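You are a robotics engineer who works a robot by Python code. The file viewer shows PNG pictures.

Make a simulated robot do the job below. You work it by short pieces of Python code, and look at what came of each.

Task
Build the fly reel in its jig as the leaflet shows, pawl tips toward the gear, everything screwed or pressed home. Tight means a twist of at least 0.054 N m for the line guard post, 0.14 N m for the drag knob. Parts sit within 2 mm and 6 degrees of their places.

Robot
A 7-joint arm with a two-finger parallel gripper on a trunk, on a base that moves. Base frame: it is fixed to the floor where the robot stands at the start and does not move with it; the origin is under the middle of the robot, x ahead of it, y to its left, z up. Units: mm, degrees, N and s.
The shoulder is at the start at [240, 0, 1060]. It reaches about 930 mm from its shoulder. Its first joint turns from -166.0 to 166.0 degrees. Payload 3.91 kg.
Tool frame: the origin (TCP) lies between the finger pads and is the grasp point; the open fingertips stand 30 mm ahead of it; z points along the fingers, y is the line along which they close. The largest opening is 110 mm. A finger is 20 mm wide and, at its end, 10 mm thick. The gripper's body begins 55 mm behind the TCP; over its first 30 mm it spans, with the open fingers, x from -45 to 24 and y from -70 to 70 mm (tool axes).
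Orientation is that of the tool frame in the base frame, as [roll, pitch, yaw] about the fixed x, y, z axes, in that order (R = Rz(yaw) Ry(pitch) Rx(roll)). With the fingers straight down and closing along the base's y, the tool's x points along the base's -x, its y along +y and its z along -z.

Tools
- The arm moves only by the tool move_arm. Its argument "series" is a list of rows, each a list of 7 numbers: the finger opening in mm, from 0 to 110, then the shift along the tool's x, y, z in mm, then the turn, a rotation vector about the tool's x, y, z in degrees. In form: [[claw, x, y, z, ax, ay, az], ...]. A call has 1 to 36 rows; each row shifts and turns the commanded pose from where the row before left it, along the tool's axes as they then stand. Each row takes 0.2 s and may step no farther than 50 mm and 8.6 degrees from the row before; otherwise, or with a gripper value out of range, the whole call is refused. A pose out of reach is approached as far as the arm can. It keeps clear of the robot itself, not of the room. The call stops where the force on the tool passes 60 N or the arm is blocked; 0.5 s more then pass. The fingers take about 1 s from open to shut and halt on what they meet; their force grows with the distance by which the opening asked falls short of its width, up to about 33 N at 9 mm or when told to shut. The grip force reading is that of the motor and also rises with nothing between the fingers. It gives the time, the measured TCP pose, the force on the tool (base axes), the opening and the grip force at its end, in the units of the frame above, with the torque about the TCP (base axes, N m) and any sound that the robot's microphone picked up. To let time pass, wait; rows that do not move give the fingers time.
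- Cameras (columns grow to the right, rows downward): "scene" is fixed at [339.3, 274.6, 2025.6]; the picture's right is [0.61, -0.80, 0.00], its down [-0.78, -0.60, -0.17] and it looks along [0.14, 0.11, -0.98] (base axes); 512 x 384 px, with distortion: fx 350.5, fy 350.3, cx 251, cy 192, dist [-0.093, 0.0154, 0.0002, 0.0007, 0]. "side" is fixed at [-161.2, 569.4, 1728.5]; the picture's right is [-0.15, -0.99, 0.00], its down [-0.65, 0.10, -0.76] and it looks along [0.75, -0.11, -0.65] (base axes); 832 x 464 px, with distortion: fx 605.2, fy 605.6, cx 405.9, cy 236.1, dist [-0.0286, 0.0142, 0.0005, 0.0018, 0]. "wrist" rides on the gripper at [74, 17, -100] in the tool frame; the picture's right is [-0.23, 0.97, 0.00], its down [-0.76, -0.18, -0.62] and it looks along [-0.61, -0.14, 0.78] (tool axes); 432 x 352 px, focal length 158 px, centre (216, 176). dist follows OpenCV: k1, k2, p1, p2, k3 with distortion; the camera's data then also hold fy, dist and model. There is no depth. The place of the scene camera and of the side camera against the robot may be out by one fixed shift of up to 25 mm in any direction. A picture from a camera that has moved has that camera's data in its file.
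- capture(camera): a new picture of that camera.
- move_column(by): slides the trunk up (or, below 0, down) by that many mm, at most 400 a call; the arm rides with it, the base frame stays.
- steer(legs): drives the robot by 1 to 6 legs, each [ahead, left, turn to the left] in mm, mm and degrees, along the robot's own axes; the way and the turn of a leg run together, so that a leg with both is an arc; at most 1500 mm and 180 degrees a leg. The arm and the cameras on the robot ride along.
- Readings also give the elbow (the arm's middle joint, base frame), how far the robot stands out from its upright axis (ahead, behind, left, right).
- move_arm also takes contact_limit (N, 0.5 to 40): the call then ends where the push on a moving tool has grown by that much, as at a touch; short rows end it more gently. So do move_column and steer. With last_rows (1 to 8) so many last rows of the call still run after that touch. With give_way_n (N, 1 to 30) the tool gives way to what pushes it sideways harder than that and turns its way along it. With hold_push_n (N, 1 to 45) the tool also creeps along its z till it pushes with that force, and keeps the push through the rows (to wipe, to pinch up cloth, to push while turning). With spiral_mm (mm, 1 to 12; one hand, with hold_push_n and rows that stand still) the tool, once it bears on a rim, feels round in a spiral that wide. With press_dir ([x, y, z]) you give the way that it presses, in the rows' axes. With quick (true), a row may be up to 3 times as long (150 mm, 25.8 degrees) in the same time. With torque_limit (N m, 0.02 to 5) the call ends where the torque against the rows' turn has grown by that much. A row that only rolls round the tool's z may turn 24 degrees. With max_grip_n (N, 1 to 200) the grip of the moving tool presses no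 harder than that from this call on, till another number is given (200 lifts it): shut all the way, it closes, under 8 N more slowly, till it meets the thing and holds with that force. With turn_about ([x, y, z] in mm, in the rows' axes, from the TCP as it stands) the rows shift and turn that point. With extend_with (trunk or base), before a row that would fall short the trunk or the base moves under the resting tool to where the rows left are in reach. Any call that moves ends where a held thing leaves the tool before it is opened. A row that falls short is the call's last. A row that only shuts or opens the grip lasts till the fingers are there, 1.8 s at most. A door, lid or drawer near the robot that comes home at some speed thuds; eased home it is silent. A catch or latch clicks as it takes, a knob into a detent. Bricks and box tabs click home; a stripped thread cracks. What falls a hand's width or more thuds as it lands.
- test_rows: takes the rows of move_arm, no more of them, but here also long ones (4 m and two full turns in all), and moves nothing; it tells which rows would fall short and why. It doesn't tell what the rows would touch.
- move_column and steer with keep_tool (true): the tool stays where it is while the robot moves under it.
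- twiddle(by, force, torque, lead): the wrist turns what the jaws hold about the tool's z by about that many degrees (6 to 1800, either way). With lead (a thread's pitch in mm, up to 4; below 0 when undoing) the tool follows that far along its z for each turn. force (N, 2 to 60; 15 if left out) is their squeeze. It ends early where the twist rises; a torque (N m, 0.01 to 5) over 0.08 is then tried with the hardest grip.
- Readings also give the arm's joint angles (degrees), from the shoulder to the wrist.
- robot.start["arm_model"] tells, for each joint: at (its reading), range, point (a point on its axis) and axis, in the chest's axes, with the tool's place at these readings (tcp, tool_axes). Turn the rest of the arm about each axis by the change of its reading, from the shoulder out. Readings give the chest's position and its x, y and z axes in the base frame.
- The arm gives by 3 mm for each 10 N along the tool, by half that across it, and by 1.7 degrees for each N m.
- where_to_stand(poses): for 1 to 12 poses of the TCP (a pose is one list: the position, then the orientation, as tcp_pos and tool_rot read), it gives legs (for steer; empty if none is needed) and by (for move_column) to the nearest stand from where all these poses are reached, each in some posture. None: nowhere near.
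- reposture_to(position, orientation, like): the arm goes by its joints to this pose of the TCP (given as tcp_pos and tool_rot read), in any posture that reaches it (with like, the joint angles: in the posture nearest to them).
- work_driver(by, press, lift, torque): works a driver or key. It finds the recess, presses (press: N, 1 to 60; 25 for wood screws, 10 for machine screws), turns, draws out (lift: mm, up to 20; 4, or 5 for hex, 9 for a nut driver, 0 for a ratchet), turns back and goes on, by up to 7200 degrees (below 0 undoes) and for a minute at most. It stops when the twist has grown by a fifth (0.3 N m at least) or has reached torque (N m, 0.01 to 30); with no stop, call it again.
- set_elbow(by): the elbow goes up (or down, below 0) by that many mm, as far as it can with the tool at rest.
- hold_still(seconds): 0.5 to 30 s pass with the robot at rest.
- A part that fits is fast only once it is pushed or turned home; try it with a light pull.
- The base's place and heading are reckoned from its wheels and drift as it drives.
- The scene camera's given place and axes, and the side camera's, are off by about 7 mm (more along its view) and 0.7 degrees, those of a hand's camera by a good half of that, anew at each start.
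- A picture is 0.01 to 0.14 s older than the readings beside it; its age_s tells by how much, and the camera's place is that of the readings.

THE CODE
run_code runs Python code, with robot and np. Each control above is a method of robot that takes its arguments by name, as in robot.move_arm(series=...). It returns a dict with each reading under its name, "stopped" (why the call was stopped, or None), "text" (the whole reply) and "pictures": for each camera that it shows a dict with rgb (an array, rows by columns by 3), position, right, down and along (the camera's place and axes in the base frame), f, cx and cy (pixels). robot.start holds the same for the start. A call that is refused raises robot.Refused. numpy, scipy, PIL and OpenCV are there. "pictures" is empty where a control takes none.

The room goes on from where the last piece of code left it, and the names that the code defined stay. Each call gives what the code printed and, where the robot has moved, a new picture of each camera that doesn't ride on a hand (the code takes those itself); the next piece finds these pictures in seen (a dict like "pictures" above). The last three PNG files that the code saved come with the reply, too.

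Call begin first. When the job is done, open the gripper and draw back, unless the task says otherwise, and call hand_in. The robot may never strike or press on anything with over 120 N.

Request:
begin()

```text
The code runs in /workdir/runs/start0.
time_s: 0.0
tcp_pos: [554.0, -42.6, 1190.2]
tool_rot: [179.9, 0.1, 180.0]
contact_force: [0.3, 0.3, -0.3]
torque: [-0.01, 0.0, -0.02]
gripper_width: 110.0
finger_force: 0.0
joint angles: [71.8, 112.9, -48.1, 111.9, -49.3, 115.2, -121.6]
elbow: [363.9, -298.1, 1224.4]
trunk travel left (down, up): [-575.0, 107.0]
robot x, y, heading: [-0.5, -4.8, 0.1]
stands out: [604.0, 340.0, 340.0, 367.0]
chest position: [140.4, 0.1, 1060.1]
chest axes: [[1.0, 0.0, 0.0], [0.0, 1.0, 0.0], [0.0, 0.0, 1.0]]
at 0 s; pictures: scene, side
```

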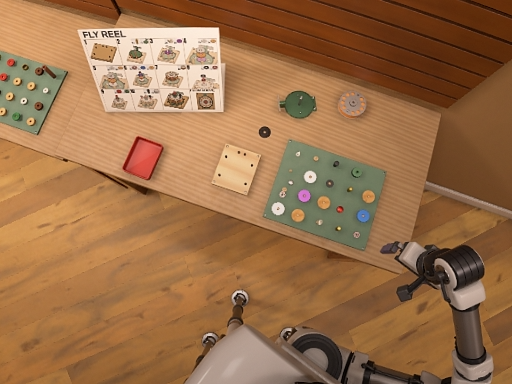

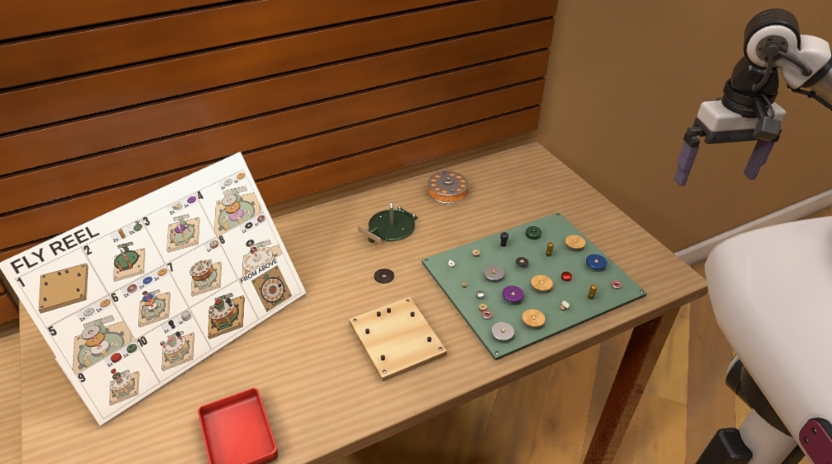

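```python
import cv2, json, pprint
from PIL import Image
st=robot.start
for k,v in st.items():
    if k!='pictures': print(k, v if k!='text' else '')
for c,p in st['pictures'].items():
    print(c,{k:v for k,v in p.items() if k!='rgb'})
def sv(img,name,s=1):
    im=Image.fromarray(img)
    if s!=1: im=im.resize((int(im.width*s),int(im.height*s)),Image.LANCZOS)
    im.save(name)
sv(st['pictures']['side']['rgb'][140:440,0:320],'a.png',4)
sv(st['pictures']['scene']['rgb'][15:125,65:235],'b.png',7)
sv(st['pictures']['side']['rgb'][160:390,335:660],'c.png',4)
```

```text
stopped None
text 
time_s 0.0
tcp_pos [554.0, -42.6, 1190.2]
tool_rot [179.9, 0.1, 180.0]
contact_force [0.3, 0.3, -0.3]
torque [-0.01, 0.0, -0.02]
gripper_width 110.0
finger_force 0.0
joint angles [71.8, 112.9, -48.1, 111.9, -49.3, 115.2, -121.6]
elbow [363.9, -298.1, 1224.4]
trunk travel left (down, up) [-575.0, 107.0]
robot x, y, heading [-0.5, -4.8, 0.1]
stands out [604.0, 340.0, 340.0, 367.0]
chest position [140.4, 0.1, 1060.1]
chest axes [[1.0, 0.0, 0.0], [0.0, 1.0, 0.0], [0.0, 0.0, 1.0]]
arm_model {'at': [71.83, 112.92, -48.11, 111.91, -49.28, 115.16, -121.59], 'range': [[-164.0, 164.0], [-66.0, 124.0], [-147.0, 147.0], [2.0, 147.0], [-164.0, 164.0], [-115.0, 115.0], [-172.0, 172.0]], 'point': [[100.0, 0.0, 100.0], [100.0, 0.0, 0.0], [131.0, -94.5, 42.1], [225.5, -298.1, 161.9], [297.7, -231.6, 231.7], [413.7, -42.9, 335.8], [413.8, -42.9, 265.8]], 'axis': [[0.0, 0.0, -1.0], [-0.9501, -0.3118, 0.0], [0.2872, -0.8751, 0.3894], [-0.7248, 0.0673, 0.6857], [0.4739, 0.7711, 0.4252], [-0.8519, 0.5237, -0.0004], [0.0004, -0.0001, -1.0]], 'slides': [False, False, False, False, False, False, False], 'tcp': [413.8, -42.9, 130.8], 'tool_axes': [[-1.0, -0.0001, -0.0004], [-0.0001, 1.0, -0.0001], [0.0004, -0.0001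, -1.0]]}
scene {'position': array([ 339.3,  274.6, 2025.6]), 'right': array([ 0.6054, -0.7959,  0.    ]), 'down': array([-0.7838, -0.5962, -0.1737]), 'along': array([ 0.1383,  0.1052, -0.9848]), 'f': 350.5, 'cx': 251.0, 'cy': 192.0, 'fy': 350.3, 'dist': array([-0.093 ,  0.0154,  0.0002,  0.0007,  0.    ]), 'model': 'radial', 'age_s': 0.105}
wrist {'position': array([ 479.5,  -25.5, 1291.6]), 'right': array([2.275e-01, 9.738e-01, 3.000e-04]), 'down': array([ 0.7615, -0.1781,  0.6233]), 'along': array([ 0.607 , -0.1417, -0.782 ]), 'f': 158.1, 'cx': 216.0, 'cy': 176.0, 'age_s': 0.101}
side {'position': array([-161.2,  569.4, 1728.5]), 'right': array([-0.1497, -0.9887,  0.    ]), 'down': array([-0.6474,  0.098 , -0.7558]), 'along': array([ 0.7473, -0.1132, -0.6548]), 'f': 605.2, 'cx': 405.9, 'cy': 236.1, 'fy': 605.6, 'dist': array([-0.0286,  0.0142,  0.0005,  0.0018,  0.    ]), 'model': 'radial', 'age_s': 0.111}
at 0 s; pictures: a.png, b.png, c.png
```

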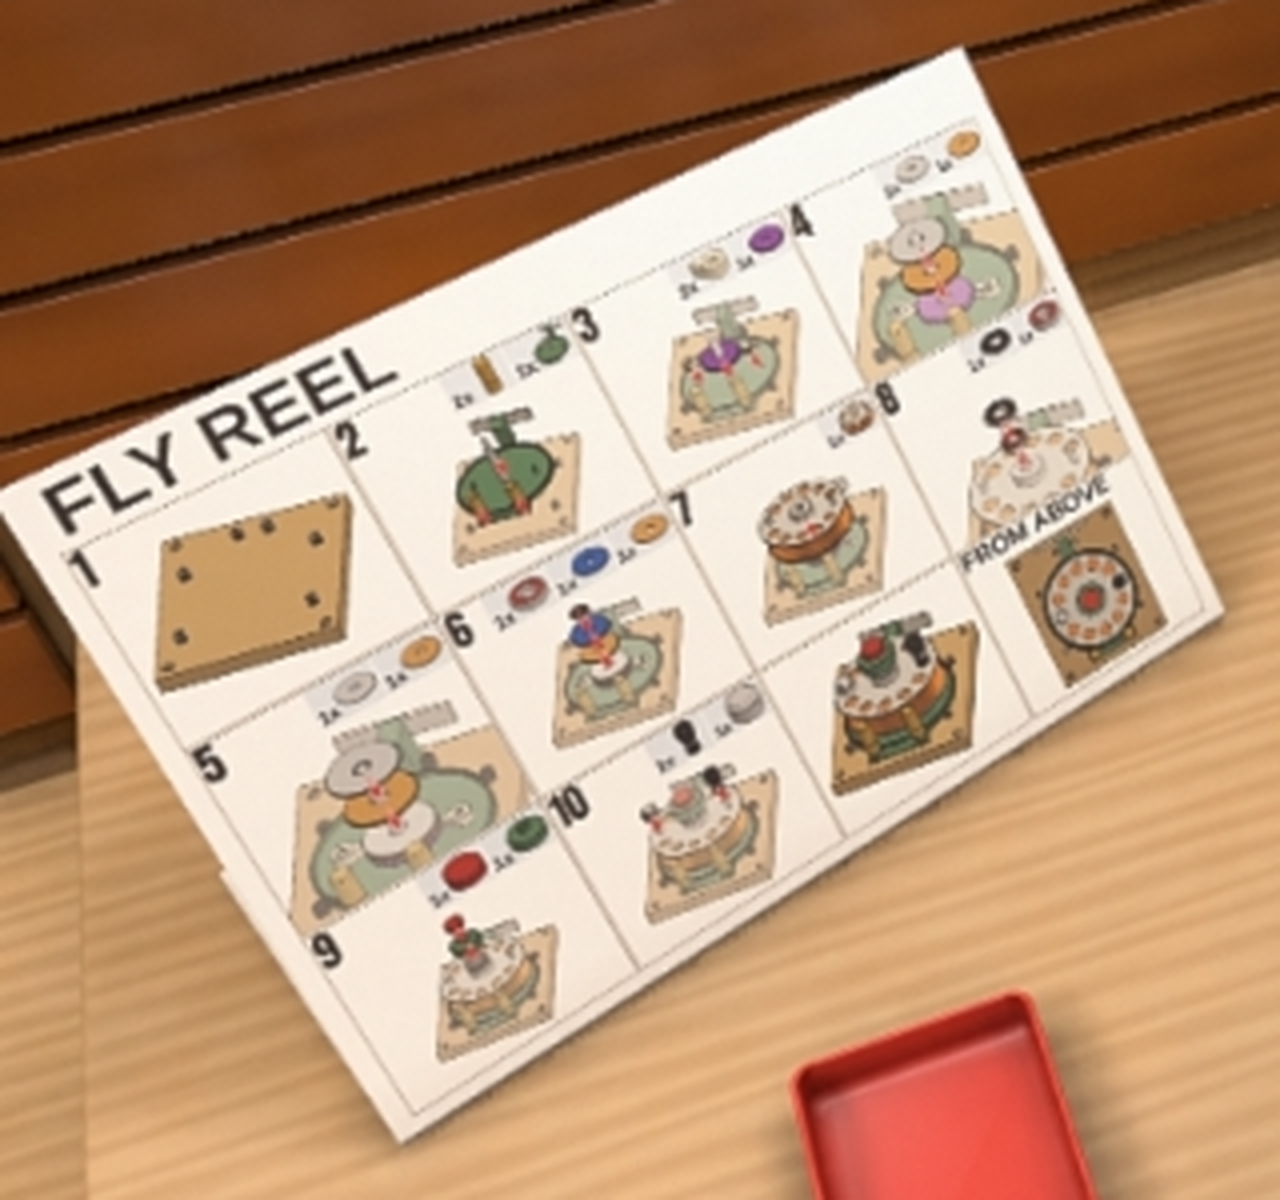

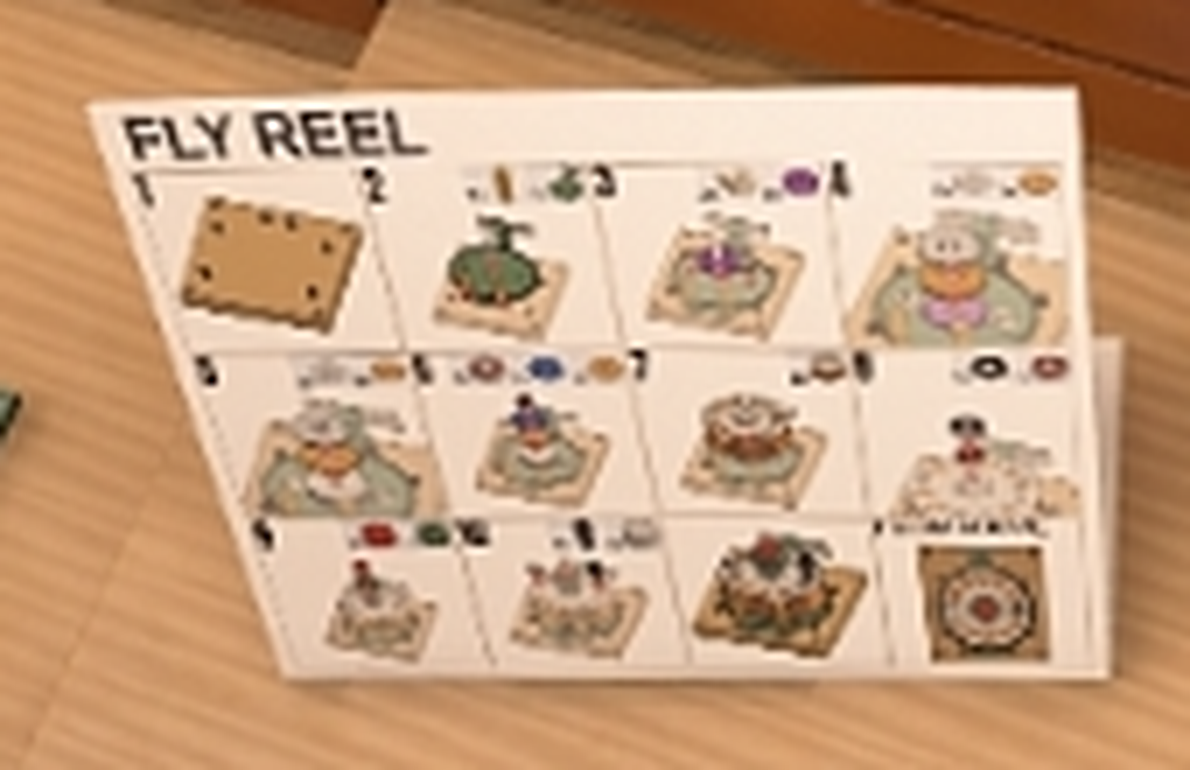

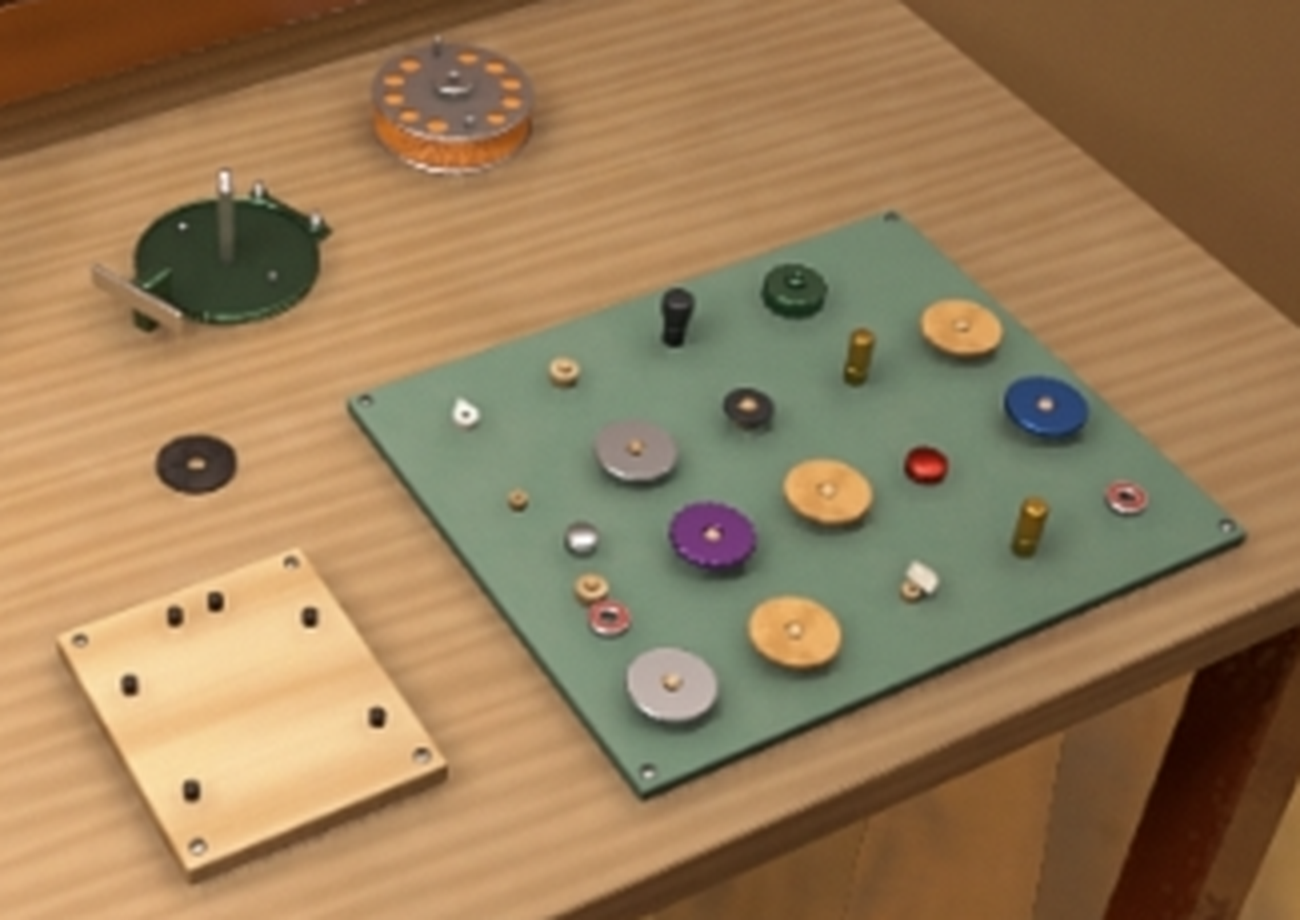

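```python
from scipy.spatial.transform import Rotation as Rot
from scipy.optimize import least_squares
np.set_printoptions(precision=2,suppress=True,linewidth=160)
def camK(p): return np.array([[p['f'],0,p['cx']],[0,p.get('fy',p['f']),p['cy']],[0,0,1.]])
def camR(p): return np.array([p['right'],p['down'],p['along']],float)
def ray(p,u,v):
    d=p.get('dist')
    if d is None: xy=np.array([(u-p['cx'])/p['f'],(v-p['cy'])/p['f']])
    else: xy=cv2.undistortPoints(np.array([[[u,v]]],float),camK(p),np.array(d,float))[0,0]
    r=camR(p).T@np.array([xy[0],xy[1],1.]); return np.array(p['position'],float), r/np.linalg.norm(r)
def proj(p,X):
    X=np.atleast_2d(np.array(X,float)); Y=(X-p['position'])@camR(p).T
    d=p.get('dist')
    if d is None: d=np.zeros(5)
    return cv2.projectPoints(Y,np.zeros(3),np.zeros(3),camK(p),np.array(d,float))[0][:,0]
def onz(p,u,v,z):
    o,r=ray(p,u,v); return o+r*(z-o[2])/r[2]
def tri(obs):
    A=np.zeros((3,3));b=np.zeros(3)
    for p,u,v in obs:
        o,r=ray(p,u,v); M=np.eye(3)-np.outer(r,r);A+=M;b+=M@o
    X=np.linalg.solve(A,b)
    return X,[float(np.linalg.norm(np.cross(X-ray(p,u,v)[0],ray(p,u,v)[1]))) for p,u,v in obs]
S0=st['pictures']['scene'];D0=st['pictures']['side']
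pts={'matFL':((290,139.5),(422,261)),'matFR':((386,170),(558,212.5)),'matNR':((366.5,251),(646,294)),'matNL':((263,216),(496,359)),
'jigFL':((226,143.5),(349,320)),'jigFR':((261,154),(410,297)),'jigNR':((248,195),(447,351)),'jigNL':((211,183),(383,378)),
'purple':((304.5,196),(513,294)),'spool':((353,103),(448,182)),'frame':((300,104),(392,225)),'washer':((264.5,132),(384,276)),
'leafTL':((78,29.5),(0,263)),'leafTR':((219,27),(241,151.5)),'leafBR':((223.5,112),(306,293)),'leafBL':((105,112),(100,425)),
'tableNR':((401,274),(706,291)),'tableFR':((441,113),(538,143))}
for k,(a,b) in pts.items(): print(k,*tri([(S0,*a),(D0,*b)]))
sv(S0['rgb'][80:260,200:400],'a.png',6)
sv(st['pictures']['wrist']['rgb'],'b.png',2)
```

```text
matFL [726.54 401.51 878.88] [0.10047420454500566, 0.10047420454485505]
matFR [837.54  75.33 879.95] [2.51238218711618, 2.5123821871162346]
matNR [576.61 -20.89 869.26] [3.5123277118691085, 3.5123277118691587]
matNL [460.23 317.33 882.01] [0.2148940871868566, 0.21489408718681471]
jigFL [579.59 562.95 891.24] [0.8178003394628345, 0.8178003394627584]
jigFR [620.99 445.34 890.88] [2.3932126392491346, 2.3932126392491573]
jigNR [485.43 398.52 887.66] [0.6353526436283133, 0.6353526436283036]
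jigNL [441.85 517.61 894.5 ] [1.0992365616516926, 1.0992365616516004]
purple [594.17 248.72 894.38] [0.9864619354999892, 0.9864619354998727]
spool [958.74 302.06 901.69] [1.455379148498534, 1.4553791484982137]
frame [853.47 448.55 876.94] [2.077799966168085, 2.077799966168026]
washer [693.83 485.29 880.94] [1.425955704072032, 1.4259557040719983]
leafTL [ 539.55 1055.06 1144.37] [5.877394199451195, 5.877394199451411]
leafTR [ 788.98  728.58 1138.54] [4.961986364939781, 4.961986364940157]
leafBR [664.5  640.17 886.98] [1.9276948594866525, 1.9276948594869423]
leafBL [413.93 964.3  903.02] [3.4367628526845957, 3.436762852684864]
tableNR [ 590.38 -166.48  840.65] [4.332544602278177, 4.332544602278364]
tableFR [1145.26   23.07  867.08] [5.604981453033063, 5.604981453033042]
at 0 s; pictures: a.png, b.png
```

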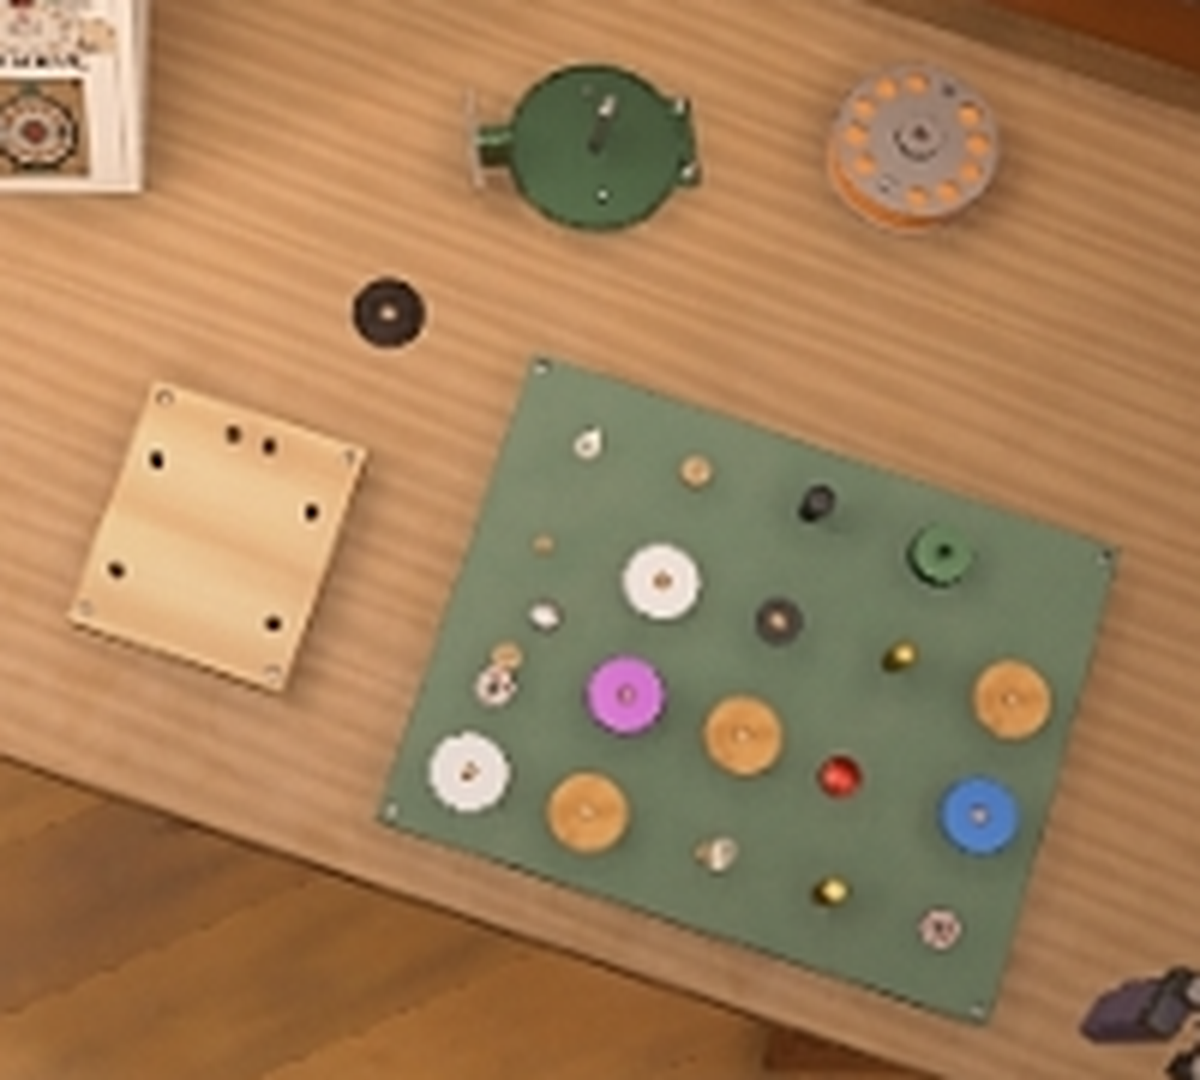

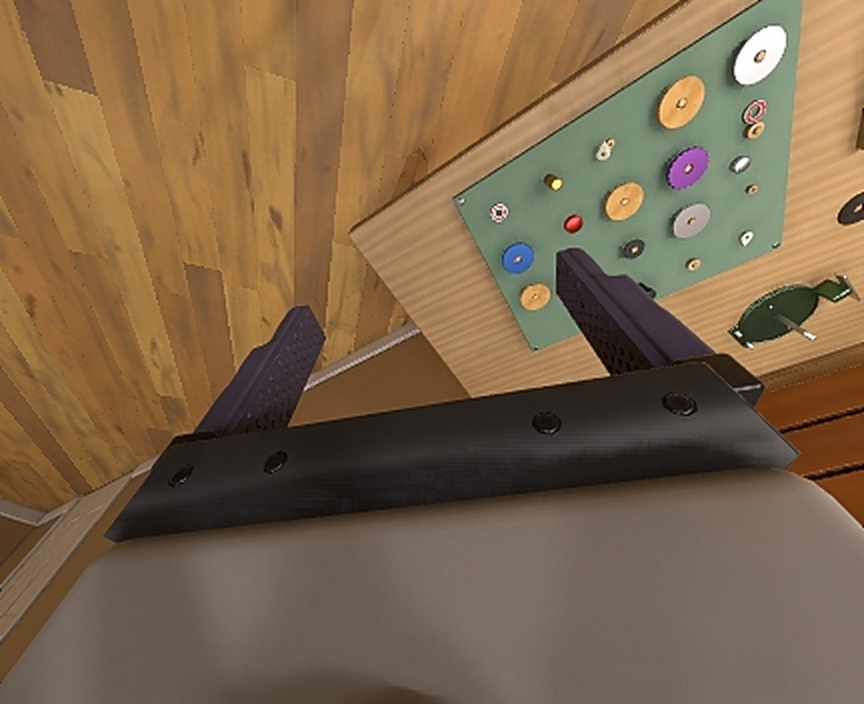

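```python
for nm,p,uv in [('edge',S0,(401,274)),('edge',S0,(150,185)),('edge',S0,(290,235)),('edgeS',D0,(706,291)),('edgeS',D0,(345,453))]:
    print(nm,onz(p,*uv,875))
def P6(x,y,z,yaw=0): return [x,y,z,180,0,180+yaw]
poses=[P6(530,480,920,19),P6(530,480,1030,19),P6(958,302,930,19),P6(853,448,930,19),P6(500,290,920,19),P6(600,10,910,19),P6(760,70,920,19),P6(958,302,1020,19)]
print(robot.where_to_stand(poses=poses))
print([m for m in dir(robot) if not m.startswith('_')])
```

```text
edge [ 580.89 -157.37  875.  ]
edge [313.71 683.24 875.  ]
edge [464.37 209.53 875.  ]
edgeS [ 563.01 -134.04  875.  ]
edgeS [326.85 589.79 875.  ]
{'stopped': None, 'text': 'legs: [[225.0, 75.0, 0.0], [0.0, 0.0, 15.0]]\nby: -200.0', 'legs': [[225.0, 75.0, 0.0], [0.0, 0.0, 15.0]], 'by': -200.0, 'pictures': {}}
['Refused', 'start']
at 0 s; pictures: scene, side
```

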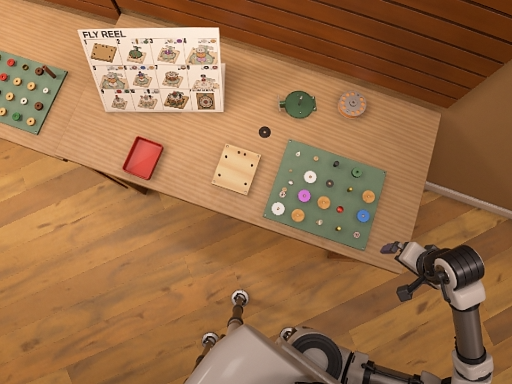

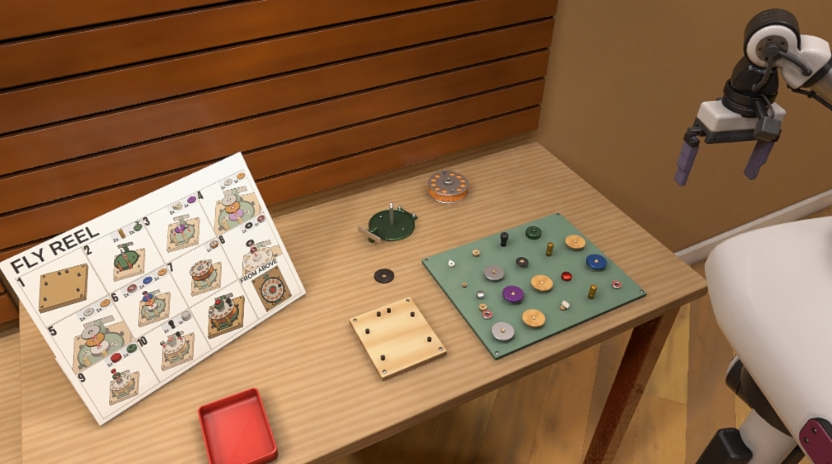

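```python
AM=st['arm_model']
Q0=np.array(AM['at']);AP=np.array(AM['point']);AX=np.array(AM['axis']);AX/=np.linalg.norm(AX,axis=1)[:,None]
RNG=np.array(AM['range']);T0=np.array(AM['tcp']);R0=np.array(AM['tool_axes']).T
def fk(q):
    R=np.eye(3);t=np.zeros(3);pts=[];axs=[]
    for i in range(7):
        pts.append(R@AP[i]+t);axs.append(R@AX[i])
        Ri=Rot.from_rotvec(AX[i]*np.radians(q[i]-Q0[i])).as_matrix()
        t=R@(AP[i]-Ri@AP[i])+t;R=R@Ri
    return R@T0+t,R@R0,np.array(pts),np.array(axs)
def Rdown(yaw=0): return Rot.from_euler('xyz',[180,0,180+yaw],degrees=True).as_matrix()
def ik(p,R,q0):
    def f(q):
        a,b,_,_=fk(q); return np.r_[a-p,Rot.from_matrix(b@R.T).as_rotvec()*300,(q-q0)*0.002]
    s=least_squares(f,np.clip(q0,RNG[:,0]+1,RNG[:,1]-1),bounds=(RNG[:,0],RNG[:,1]))
    return s.x,np.linalg.norm(s.fun[:6])
print(fk(Q0)[2]); print(fk(np.zeros(7))[0],fk(np.zeros(7))[2])
ang=np.radians(18.3);Nn=np.array([np.cos(ang),np.sin(ang),0]);Tt=np.array([-np.sin(ang),np.cos(ang),0])
W={'jig':(530,480,920),'jighi':(530,480,1030),'spool':(958,302,930),'frame':(853,448,930),'NL':(500,290,920),'NR':(600,10,910),'FR':(760,70,920),'FL':(700,370,915)}
for k,v in W.items(): print(k,np.array(v)@Nn,np.array(v)@Tt)
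print('edge',np.array([464,209,0])@Nn)
for cz in (1060,1160):
  for (bn,bt) in ((90,50),(90,130)):
    print('chest z',cz,'base',bn,bt)
    for k,v in W.items():
        v=np.array(v,float);p=np.array([v@Nn-bn-140.4,v@Tt-bt,v[2]-cz])
        q,e=ik(p,Rdown(0),Q0);print('  ',k,q.round(0),round(e,1),'elbow',(fk(q)[2][3]+[140,0,cz]).round(0))
```

```text
[[ 100.     0.   100. ]
 [ 100.     0.     0. ]
 [ 131.   -94.5   42.1]
 [ 225.5 -298.1  161.9]
 [ 297.7 -231.6  231.7]
 [ 413.7  -42.9  335.8]
 [ 413.8  -42.9  265.8]]
[  99.91    0.1  -924.89] [[ 100.      0.    100.  ]
 [ 100.      0.      0.  ]
 [ 100.04   -0.01 -108.  ]
 [ 135.33    0.03 -359.97]
 [ 100.08    0.02 -475.14]
 [ 100.03    0.04 -719.89]
 [  99.98    0.09 -789.89]]
jig 653.9118820145634 289.3082276053892
jighi 653.9118820145634 289.3082276053892
spool 1004.3753292831002 -14.078278568918975
frame 950.5285527019414 157.5070490433765
NL 565.7705510514994 118.33716053244964
NR 572.7952111448163 -178.90121880402393
FR 743.5428349255653 -172.17448310029448
FL 780.7750430572726 131.49270755032097
edge 506.157844923031
chest z 1060 base 90 50
   jig [ 26.  98. -84. 123. -80.  91. -82.] 0.0 elbow [ 576. -122. 1115.]
   jighi [ 28. 113. -76. 117. -63.  92. -88.] 0.0 elbow [ 546. -121. 1209.]
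   spool [  31.   95.  -87.   51.  -88.   96. -160.] 0.0 elbow [ 566. -153. 1096.]
   frame [  25.   95.  -86.   69.  -86.   96. -136.] 0.0 elbow [ 580. -118. 1096.]
   NL [ 57.  92. -75. 147. -75.  97. -89.] 15.5 elbow [ 464. -284. 1079.]
   NR [ 110.   87.  -79.  136.  -84.  100. -154.] 0.0 elbow [ 148. -350. 1048.]
   FR [  83.   92.  -82.  109.  -85.   97. -153.] 0.0 elbow [ 319. -352. 1078.]
   FL [  46.   94.  -84.  112.  -84.   94. -114.] 0.0 elbow [ 515. -233. 1091.]
chest z 1060 base 90 130
   jig [ 40.  98. -82. 130. -79.  91. -89.] 0.0 elbow [ 536. -201. 1114.]
   jighi [ 42. 112. -72. 124. -61.  92. -94.] 0.0 elbow [ 506. -197. 1207.]
   spool [  34.   95.  -87.   44.  -88.   96. -170.] 0.0 elbow [ 556. -173. 1096.]
   frame [  33.   95.  -85.   72.  -86.   96. -141.] 0.0 elbow [ 558. -168. 1096.]
   NL [  76.   90.  -75.  147.  -74.   99. -108.] 23.1 elbow [ 361. -341. 1071.]
   NR [ 114.   88.  -80.  125.  -86.   99. -169.] 0.0 elbow [ 128. -344. 1053.]
   FR [  86.   92.  -82.  100.  -86.   97. -166.] 0.0 elbow [ 299. -356. 1079.]
   FL [  57.   94.  -83.  113.  -84.   95. -123.] 0.0 elbow [ 467. -281. 1087.]
chest z 1160 base 90 50
   jig [ 25.  84. -93. 123. -96.  91. -82.] 0.0 elbow [ 578. -122. 1122.]
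   jighi [ 26. 100. -83. 122. -78.  91. -83.] 0.0 elbow [ 574. -122. 1224.]
   spool [  32.   88.  -90.   52.  -92.   88. -159.] 0.0 elbow [ 565. -158. 1146.]
   frame [  25.   88.  -90.   70.  -92.   89. -135.] 0.0 elbow [ 580. -121. 1144.]
   NL [  48.  124. -112.  147.  -84.   51.  -90.] 20.3 elbow [ 470. -204. 1350.]
   NR [ 111.   90.  -98.  136.  -96.   85. -155.] 0.0 elbow [ 143. -348. 1153.]
   FR [  83.   87.  -93.  110.  -94.   88. -153.] 0.0 elbow [ 316. -353. 1142.]
   FL [  46.   86.  -93.  112.  -95.   89. -114.] 0.0 elbow [ 514. -234. 1130.]
chest z 1160 base 90 130
   jig [ 40.  84. -94. 131. -97.  91. -88.] 0.0 elbow [ 538. -201. 1122.]
   jighi [ 40.  99. -81. 130. -77.  91. -89.] 0.0 elbow [ 534. -201. 1223.]
   spool [  35.   88.  -90.   46.  -92.   88. -169.] 0.0 elbow [ 554. -179. 1146.]
   frame [  34.   88.  -91.   73.  -92.   89. -141.] 0.0 elbow [ 558. -171. 1144.]
   NL [  67.  124. -112.  147.  -83.   51. -110.] 28.0 elbow [ 392. -268. 1350.]
   NR [ 114.   89.  -97.  125.  -95.   85. -169.] 0.0 elbow [ 124. -343. 1151.]
   FR [  87.   87.  -93.  101.  -93.   88. -166.] 0.0 elbow [ 296. -357. 1142.]
   FL [  57.   86.  -93.  114.  -95.   89. -123.] 0.0 elbow [ 465. -281. 1132.]
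at 0 s; pictures: none, as the robot has not moved
```

```python
LOG=[]
cur=dict(st)
def upd(r):
    global cur
    if 'tcp_pos' in r: cur=r; LOG.append({k:v for k,v in r.items() if k!='pictures'})
    return r
def pose(r=None):
    r=r or cur
    return np.array(r['tcp_pos'],float),Rot.from_euler('xyz',r['tool_rot'],degrees=True).as_matrix()
def show(r=None):
    r=r or cur
    print('t',r['time_s'],'p',r['tcp_pos'],'rot',r['tool_rot'],'F',r['contact_force'],'T',r['torque'],'w',r['gripper_width'],'gf',r['finger_force'],'| q',r['joint angles'],'elb',r['elbow'],'| stop',r['stopped'])
tgt=65*Nn+380*Tt
print(tgt)
r=upd(robot.steer(legs=[[float(tgt[0]),float(tgt[1])+5,0],[0,0,18.3]]))
print(r['text']); print(r.keys())
```

```text
[-57.6  381.19   0.  ]
time_s: 4.7
tcp_pos: [479.7, 514.7, 1191.1]
tool_rot: [179.9, 0.0, -161.9]
contact_force: [-0.2, 0.0, -0.1]
torque: [0.04, -0.01, 0.01]
gripper_width: 110.0
finger_force: 0.1
joint angles: [71.8, 112.9, -48.1, 111.9, -49.3, 115.2, -121.6]
elbow: [381.4, 216.6, 1221.2]
trunk travel left (down, up): [-575.0, 107.0]
robot x, y, heading: [-57.1, 386.8, 17.8]
stands out: [604.0, 340.0, 340.0, 368.0]
chest position: [73.2, 428.6, 1059.8]
chest axes: [[0.951, 0.3092, 0.0001], [-0.3092, 0.951, 0.0006], [0.0001, -0.0006, 1.0]]
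dict_keys(['stopped', 'text', 'time_s', 'tcp_pos', 'tool_rot', 'contact_force', 'torque', 'gripper_width', 'finger_force', 'joint angles', 'elbow', 'trunk travel left (down, up)', 'robot x, y, heading', 'stands out', 'chest position', 'chest axes', 'pictures'])
at 5 s; pictures: scene, side
```

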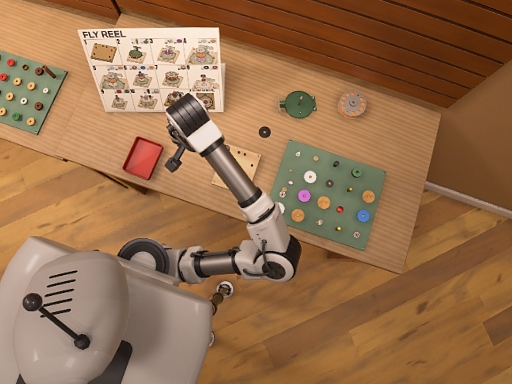

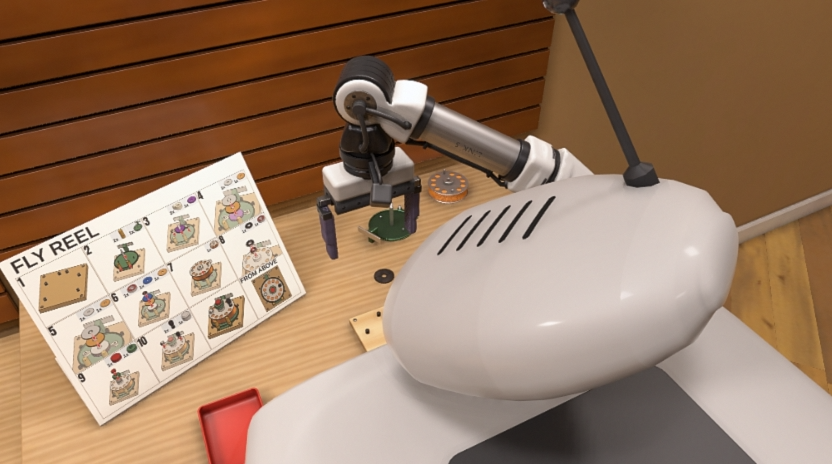

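```python
GW=110.0
def mkrows(p0,Ra,p1,Rb,w,step=40,astep=8.0,nmin=1):
    rv=Rot.from_matrix(Ra.T@Rb).as_rotvec(degrees=True)
    n=int(max(nmin,np.ceil(np.linalg.norm(p1-p0)/step),np.ceil(np.linalg.norm(rv)/astep)))
    rows=[];R=Ra.copy();dR=Rot.from_rotvec(rv/n,degrees=True).as_matrix()
    for i in range(n):
        rows.append([float(w)]+[float(x) for x in R.T@((p1-p0)/n)]+[float(x) for x in rv/n]);R=R@dR
    return rows
def goto(p,R=None,w=None,step=40,astep=8.0,quiet=False,**kw):
    global GW
    if w is not None: GW=w
    p0,Ra=pose()
    if R is None: R=Ra
    rows=mkrows(p0,Ra,np.array(p,float),R,GW,step,astep)
    while rows:
        r=upd(robot.move_arm(series=rows[:36],**kw));rows=rows[36:]
        if r['stopped']: break
    if not quiet or r['stopped']: show(r)
    return r
def testgo(p,R):
    p0,Ra=pose(); return robot.test_rows(series=mkrows(p0,Ra,np.array(p,float),R,GW,50,8.5)[:36])['text']
PICS=[]
def cap(c='wrist'):
    r=robot.capture(camera=c);p=dict(r['pictures'][c]);p['state']={k:v for k,v in (r if 'tcp_pos' in r else cur).items() if k not in('pictures',)}
    p['id']=len(PICS);PICS.append(p);return p
LTL,LTR,LBR,LBL=[np.array(x,float) for x in([540,1055,1141],[789,729,1141],[664,640,890],[414,964,890])]
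Lr=(LTR-LTL)/np.linalg.norm(LTR-LTL);Lu=(LTR-LBR);Lu-=Lr*(Lu@Lr);Lu/=np.linalg.norm(Lu);Ln=np.cross(Lr,Lu)
print(Lr,Lu,Ln)
RL=np.array([-Lu,np.cross(-Ln,-Lu),-Ln]).T
Lc=(LTL+LTR+LBR+LBL)/4
p=Lc+Ln*150+Lu*40
print(p,testgo(p,RL))
```

```text
[ 0.61 -0.79  0.  ] [0.41 0.32 0.85] [-0.68 -0.52  0.52]
[ 516.6   781.96 1127.84] every row is in reach
at 5 s; pictures: scene, side
```

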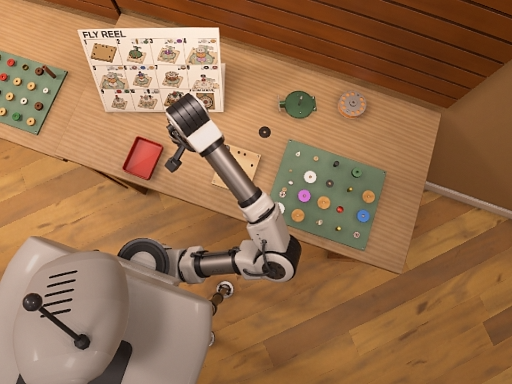

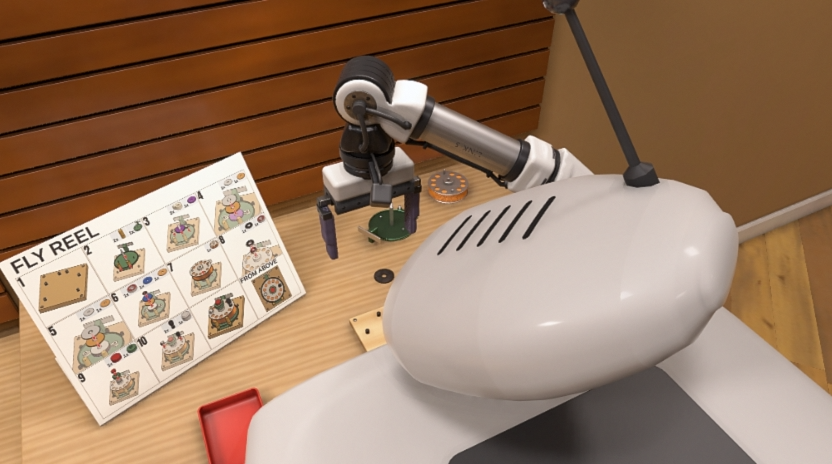

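```python
goto(p,RL); a=cap(); 
goto(p+Lr*80,RL); b=cap()
sv(a['rgb'],'a.png',2.5);sv(b['rgb'],'b.png',2.5)
print({k:v for k,v in b.items() if k!='rgb'})
```

```text
t 7.0 p [517.6, 781.4, 1125.3] rot [-179.4, 58.6, -142.6] F [0.2, -0.6, 0.4] T [0.03, 0.0, 0.03] w 110.0 gf 0.1 | q [45.4, 108.5, -65.2, 133.9, -116.6, 79.1, -101.7] elb [482.1, 332.8, 1190.8] | stop None
t 8.0 p [565.9, 718.9, 1130.2] rot [179.9, 58.6, -142.2] F [0.4, 0.4, 0.3] T [-0.01, 0.01, -0.02] w 110.0 gf 0.1 | q [57.7, 102.1, -61.9, 133.4, -113.3, 72.6, -115.1] elb [456.0, 260.7, 1151.9] | stop None
{'position': array([ 456.9,  656.4, 1120.9]), 'right': array([-0.5 ,  0.84,  0.2 ]), 'down': array([ 0.  , -0.23,  0.97]), 'along': array([0.86, 0.49, 0.11]), 'f': 158.1, 'cx': 216.0, 'cy': 176.0, 'age_s': 0.097, 'state': {'stopped': None, 'text': "time_s: 8.0\ntcp_pos: [565.9, 718.9, 1130.2]\ntool_rot: [179.9, 58.6, -142.2]\ncontact_force: [0.4, 0.4, 0.3]\ntorque: [-0.01, 0.01, -0.02]\ngripper_width: 110.0\nfinger_force: 0.1\njoint angles: [57.7, 102.1, -61.9, 133.4, -113.3, 72.6, -115.1]\nelbow: [456.0, 260.7, 1151.9]\njoints allow a turn about the tool's z of: [310.0, -60.0]\ntrunk travel left (down, up): [-575.0, 107.0]\nrobot x, y, heading: [-57.1, 387.0, 17.8]\nstands out: [750.0, 340.0, 340.0, 344.0]\nchest position: [73.5, 428.7, 1060.5]\nchest axes: [[0.9508, 0.3097, 0.0], [-0.3097, 0.9508, -0.0002], [-0.0001, 0.0002, 1.0]]", 'time_s': 8.0, 'tcp_pos': [565.9, 718.9, 1130.2], 'tool_rot': [179.9, 58.6, -142.2], 'contact_force': [0.4, 0.4, 0.3], 'torque': [-0.01, 0.01, -0.02], 'gripper_width': 110.0, 'finger_force': 0.1, 'joint angles': [57.7, 102.1, -61.9, 133.4, -113.3, 72.6, -115.1], 'elbow': [456.0, 260.7, 1151.9], "joints allow a turn about the tool's z of": [310.0, -60.0], 'trunk travel left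 (down, up)': [-575.0, 107.0], 'robot x, y, heading': [-57.1, 387.0, 17.8], 'stands out': [750.0, 340.0, 340.0, 344.0], 'chest position': [73.5, 428.7, 1060.5], 'chest axes': [[0.9508, 0.3097, 0.0], [-0.3097, 0.9508, -0.0002], [-0.0001, 0.0002, 1.0]]}, 'id': 1}
at 8 s; pictures: scene, side, a.png, b.png
```

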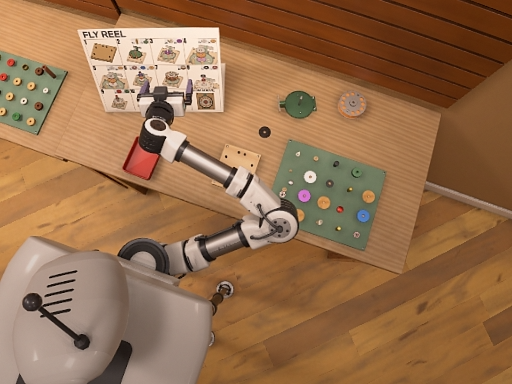

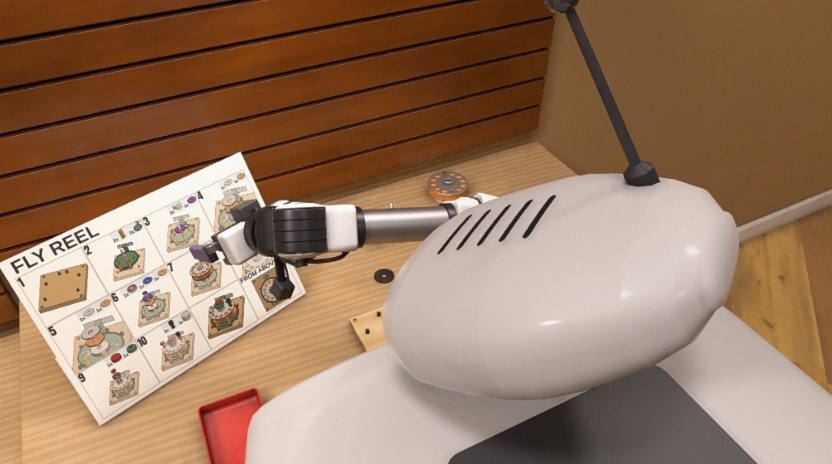

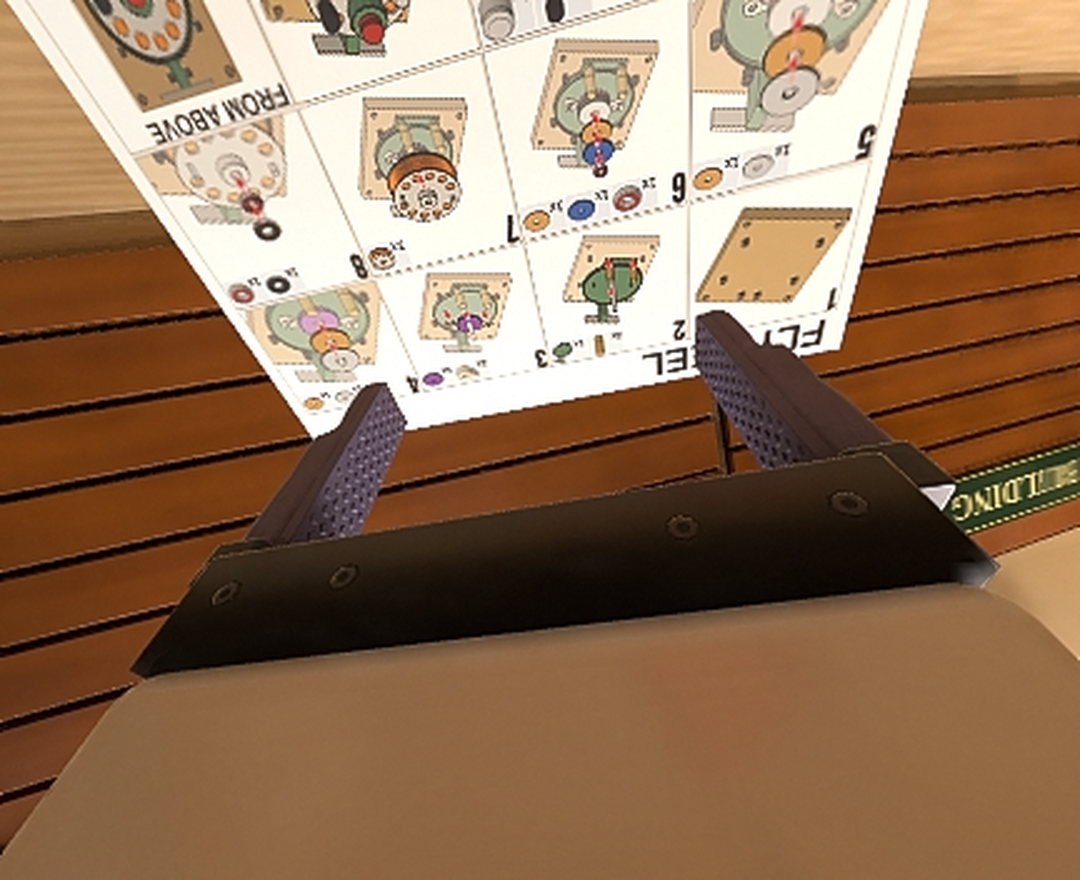

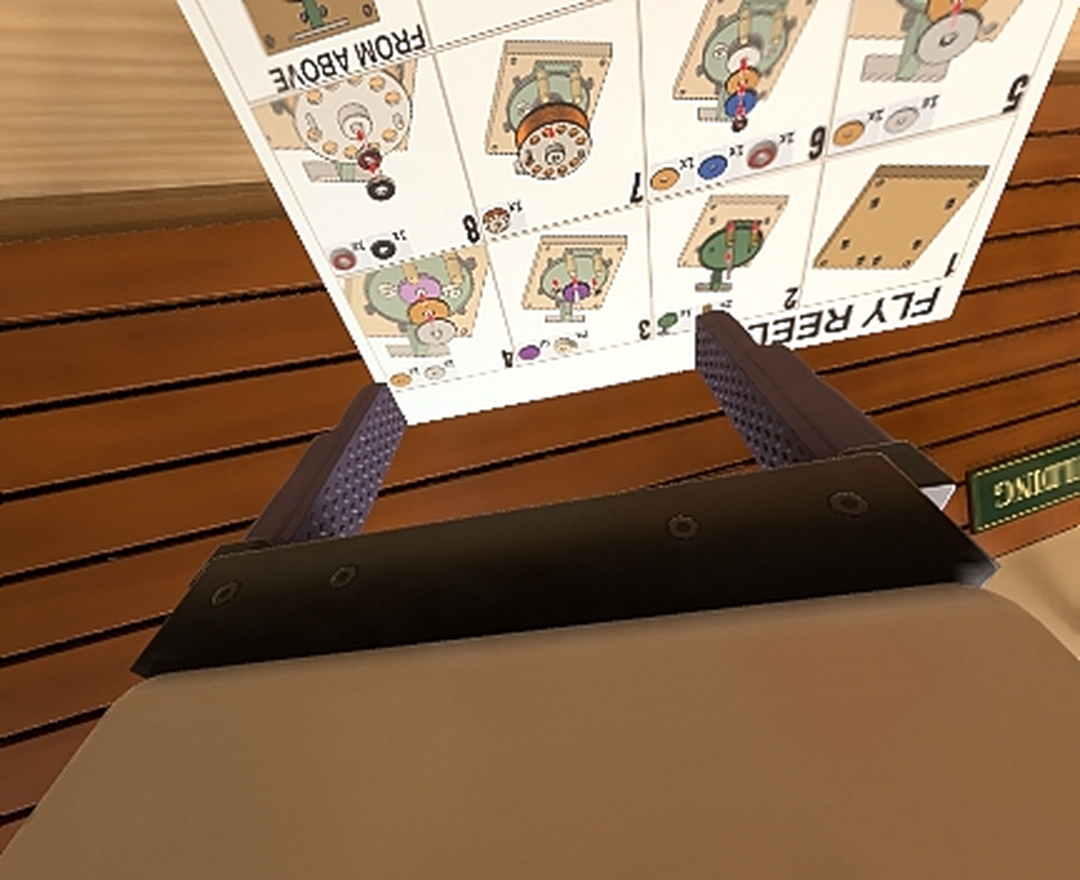

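```python
sift=cv2.SIFT_create()
def feats(p,mask=None,s=3):
    g=cv2.resize(cv2.cvtColor(p['rgb'],cv2.COLOR_RGB2GRAY),None,fx=s,fy=s,interpolation=cv2.INTER_CUBIC)
    m=np.zeros_like(g);m[:int(170*s)]=255
    k,d=sift.detectAndCompute(g,m);return (np.array([x.pt for x in k])+0.5)/s-0.5,d
ka,da=feats(a);kb,db=feats(b)
ms=[m for m,n in cv2.BFMatcher().knnMatch(da,db,k=2) if m.distance<0.7*n.distance]
Xs=[]
for m in ms:
    if np.linalg.norm(ka[m.queryIdx]-kb[m.trainIdx])<5: continue
    X,e=tri([(a,*ka[m.queryIdx]),(b,*kb[m.trainIdx])])
    if e[0]<2 and abs((X-Lc)@Ln)<60: Xs.append(X)
Xs=np.array(Xs);L=np.c_[(Xs-Lc)@Lr,(Xs-Lc)@Lu,(Xs-Lc)@Ln]
co=least_squares(lambda c:c[0]+c[1]*L[:,0]+c[2]*L[:,1]-L[:,2],[0,0,0],loss='soft_l1').x
print(len(Xs),co,np.percentile(L[:,2],[10,50,90]))
def rect(p,c,ex,ey,wd,ht,s):
    xs=(np.arange(int(wd*s))+.5)/s-wd/2;ys=ht/2-(np.arange(int(ht*s))+.5)/s
    G=c+xs[None,:,None]*ex+ys[:,None,None]*ey
    Y=(G-p['position'])@camR(p).T
    if p.get('dist') is None:
        uv=Y[...,:2]/np.maximum(Y[...,2:],1e-3)*p['f']+[p['cx'],p['cy']]
    else: uv=proj(p,G.reshape(-1,3)).reshape(G.shape[0],G.shape[1],2)
    return cv2.remap(p['rgb'],uv[...,0].astype('f4'),uv[...,1].astype('f4'),cv2.INTER_CUBIC)
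Lc2=Lc+Ln*co[0];Lr2=Lr+Ln*co[1];Lu2=Lu+Ln*co[2]
sv(rect(a,Lc2,Lr2,Lu2,460,340,2.5),'a.png')
```

```text
424 [-20.76   0.02   0.03] [-23.42 -20.35 -16.27]
at 8 s; pictures: a.png
```

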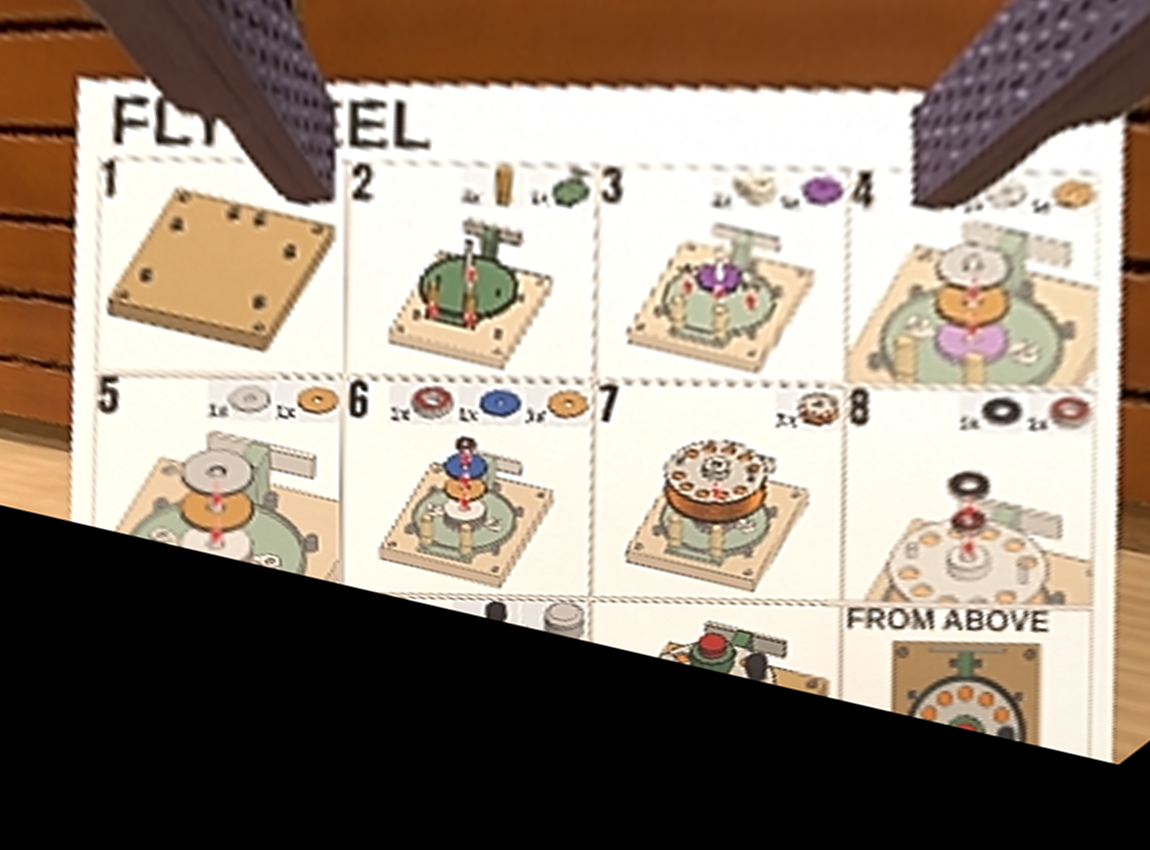

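```python
Ln2=np.cross(Lr2,Lu2);Ln2/=np.linalg.norm(Ln2)
PAN={}
def panel(i):
    cx=[-142,-42,58,158][(i-1)%4];cy=[61,-27,-115][(i-1)//4]
    c=Lc2+Lr2*cx+Lu2*cy
    r=goto(c+Lu*42+Lr*17+Ln*57,RL,step=25,quiet=True)
    q=cap();PAN[i]=rect(q,c,Lr2,Lu2,112,104,5.5);print(i,cur['tcp_pos'],cur['elbow'],cur['contact_force'])
for i in (4,3,2): panel(i)
for i in (5,6,7,8): panel(i)
sv(np.hstack([PAN[2],PAN[3]]),'a.png');sv(np.hstack([PAN[4],PAN[5]]),'b.png');sv(np.hstack([PAN[6],PAN[7],PAN[8]]),'c.png')
```

```text
4 [723.5, 719.8, 1123.8] [478.3, 282.5, 1124.8] [0.1, 0.9, 0.1]
3 [664.6, 801.3, 1122.9] [500.4, 344.8, 1146.8] [0.9, -0.6, -0.3]
2 [604.6, 879.2, 1123.1] [509.0, 419.8, 1169.3] [0.5, -0.6, 0.4]
5 [505.5, 930.9, 1045.2] [517.4, 493.7, 1149.3] [0.3, 0.5, 0.1]
6 [570.7, 853.7, 1045.0] [515.7, 397.7, 1137.3] [-0.2, -0.5, 0.3]
7 [629.8, 773.4, 1047.2] [488.6, 306.7, 1124.6] [0.3, -0.4, 1.0]
8 [686.5, 695.8, 1050.1] [452.9, 241.8, 1117.7] [0.0, -0.1, -0.2]
at 18 s; pictures: scene, side, a.png, b.png, c.png
```

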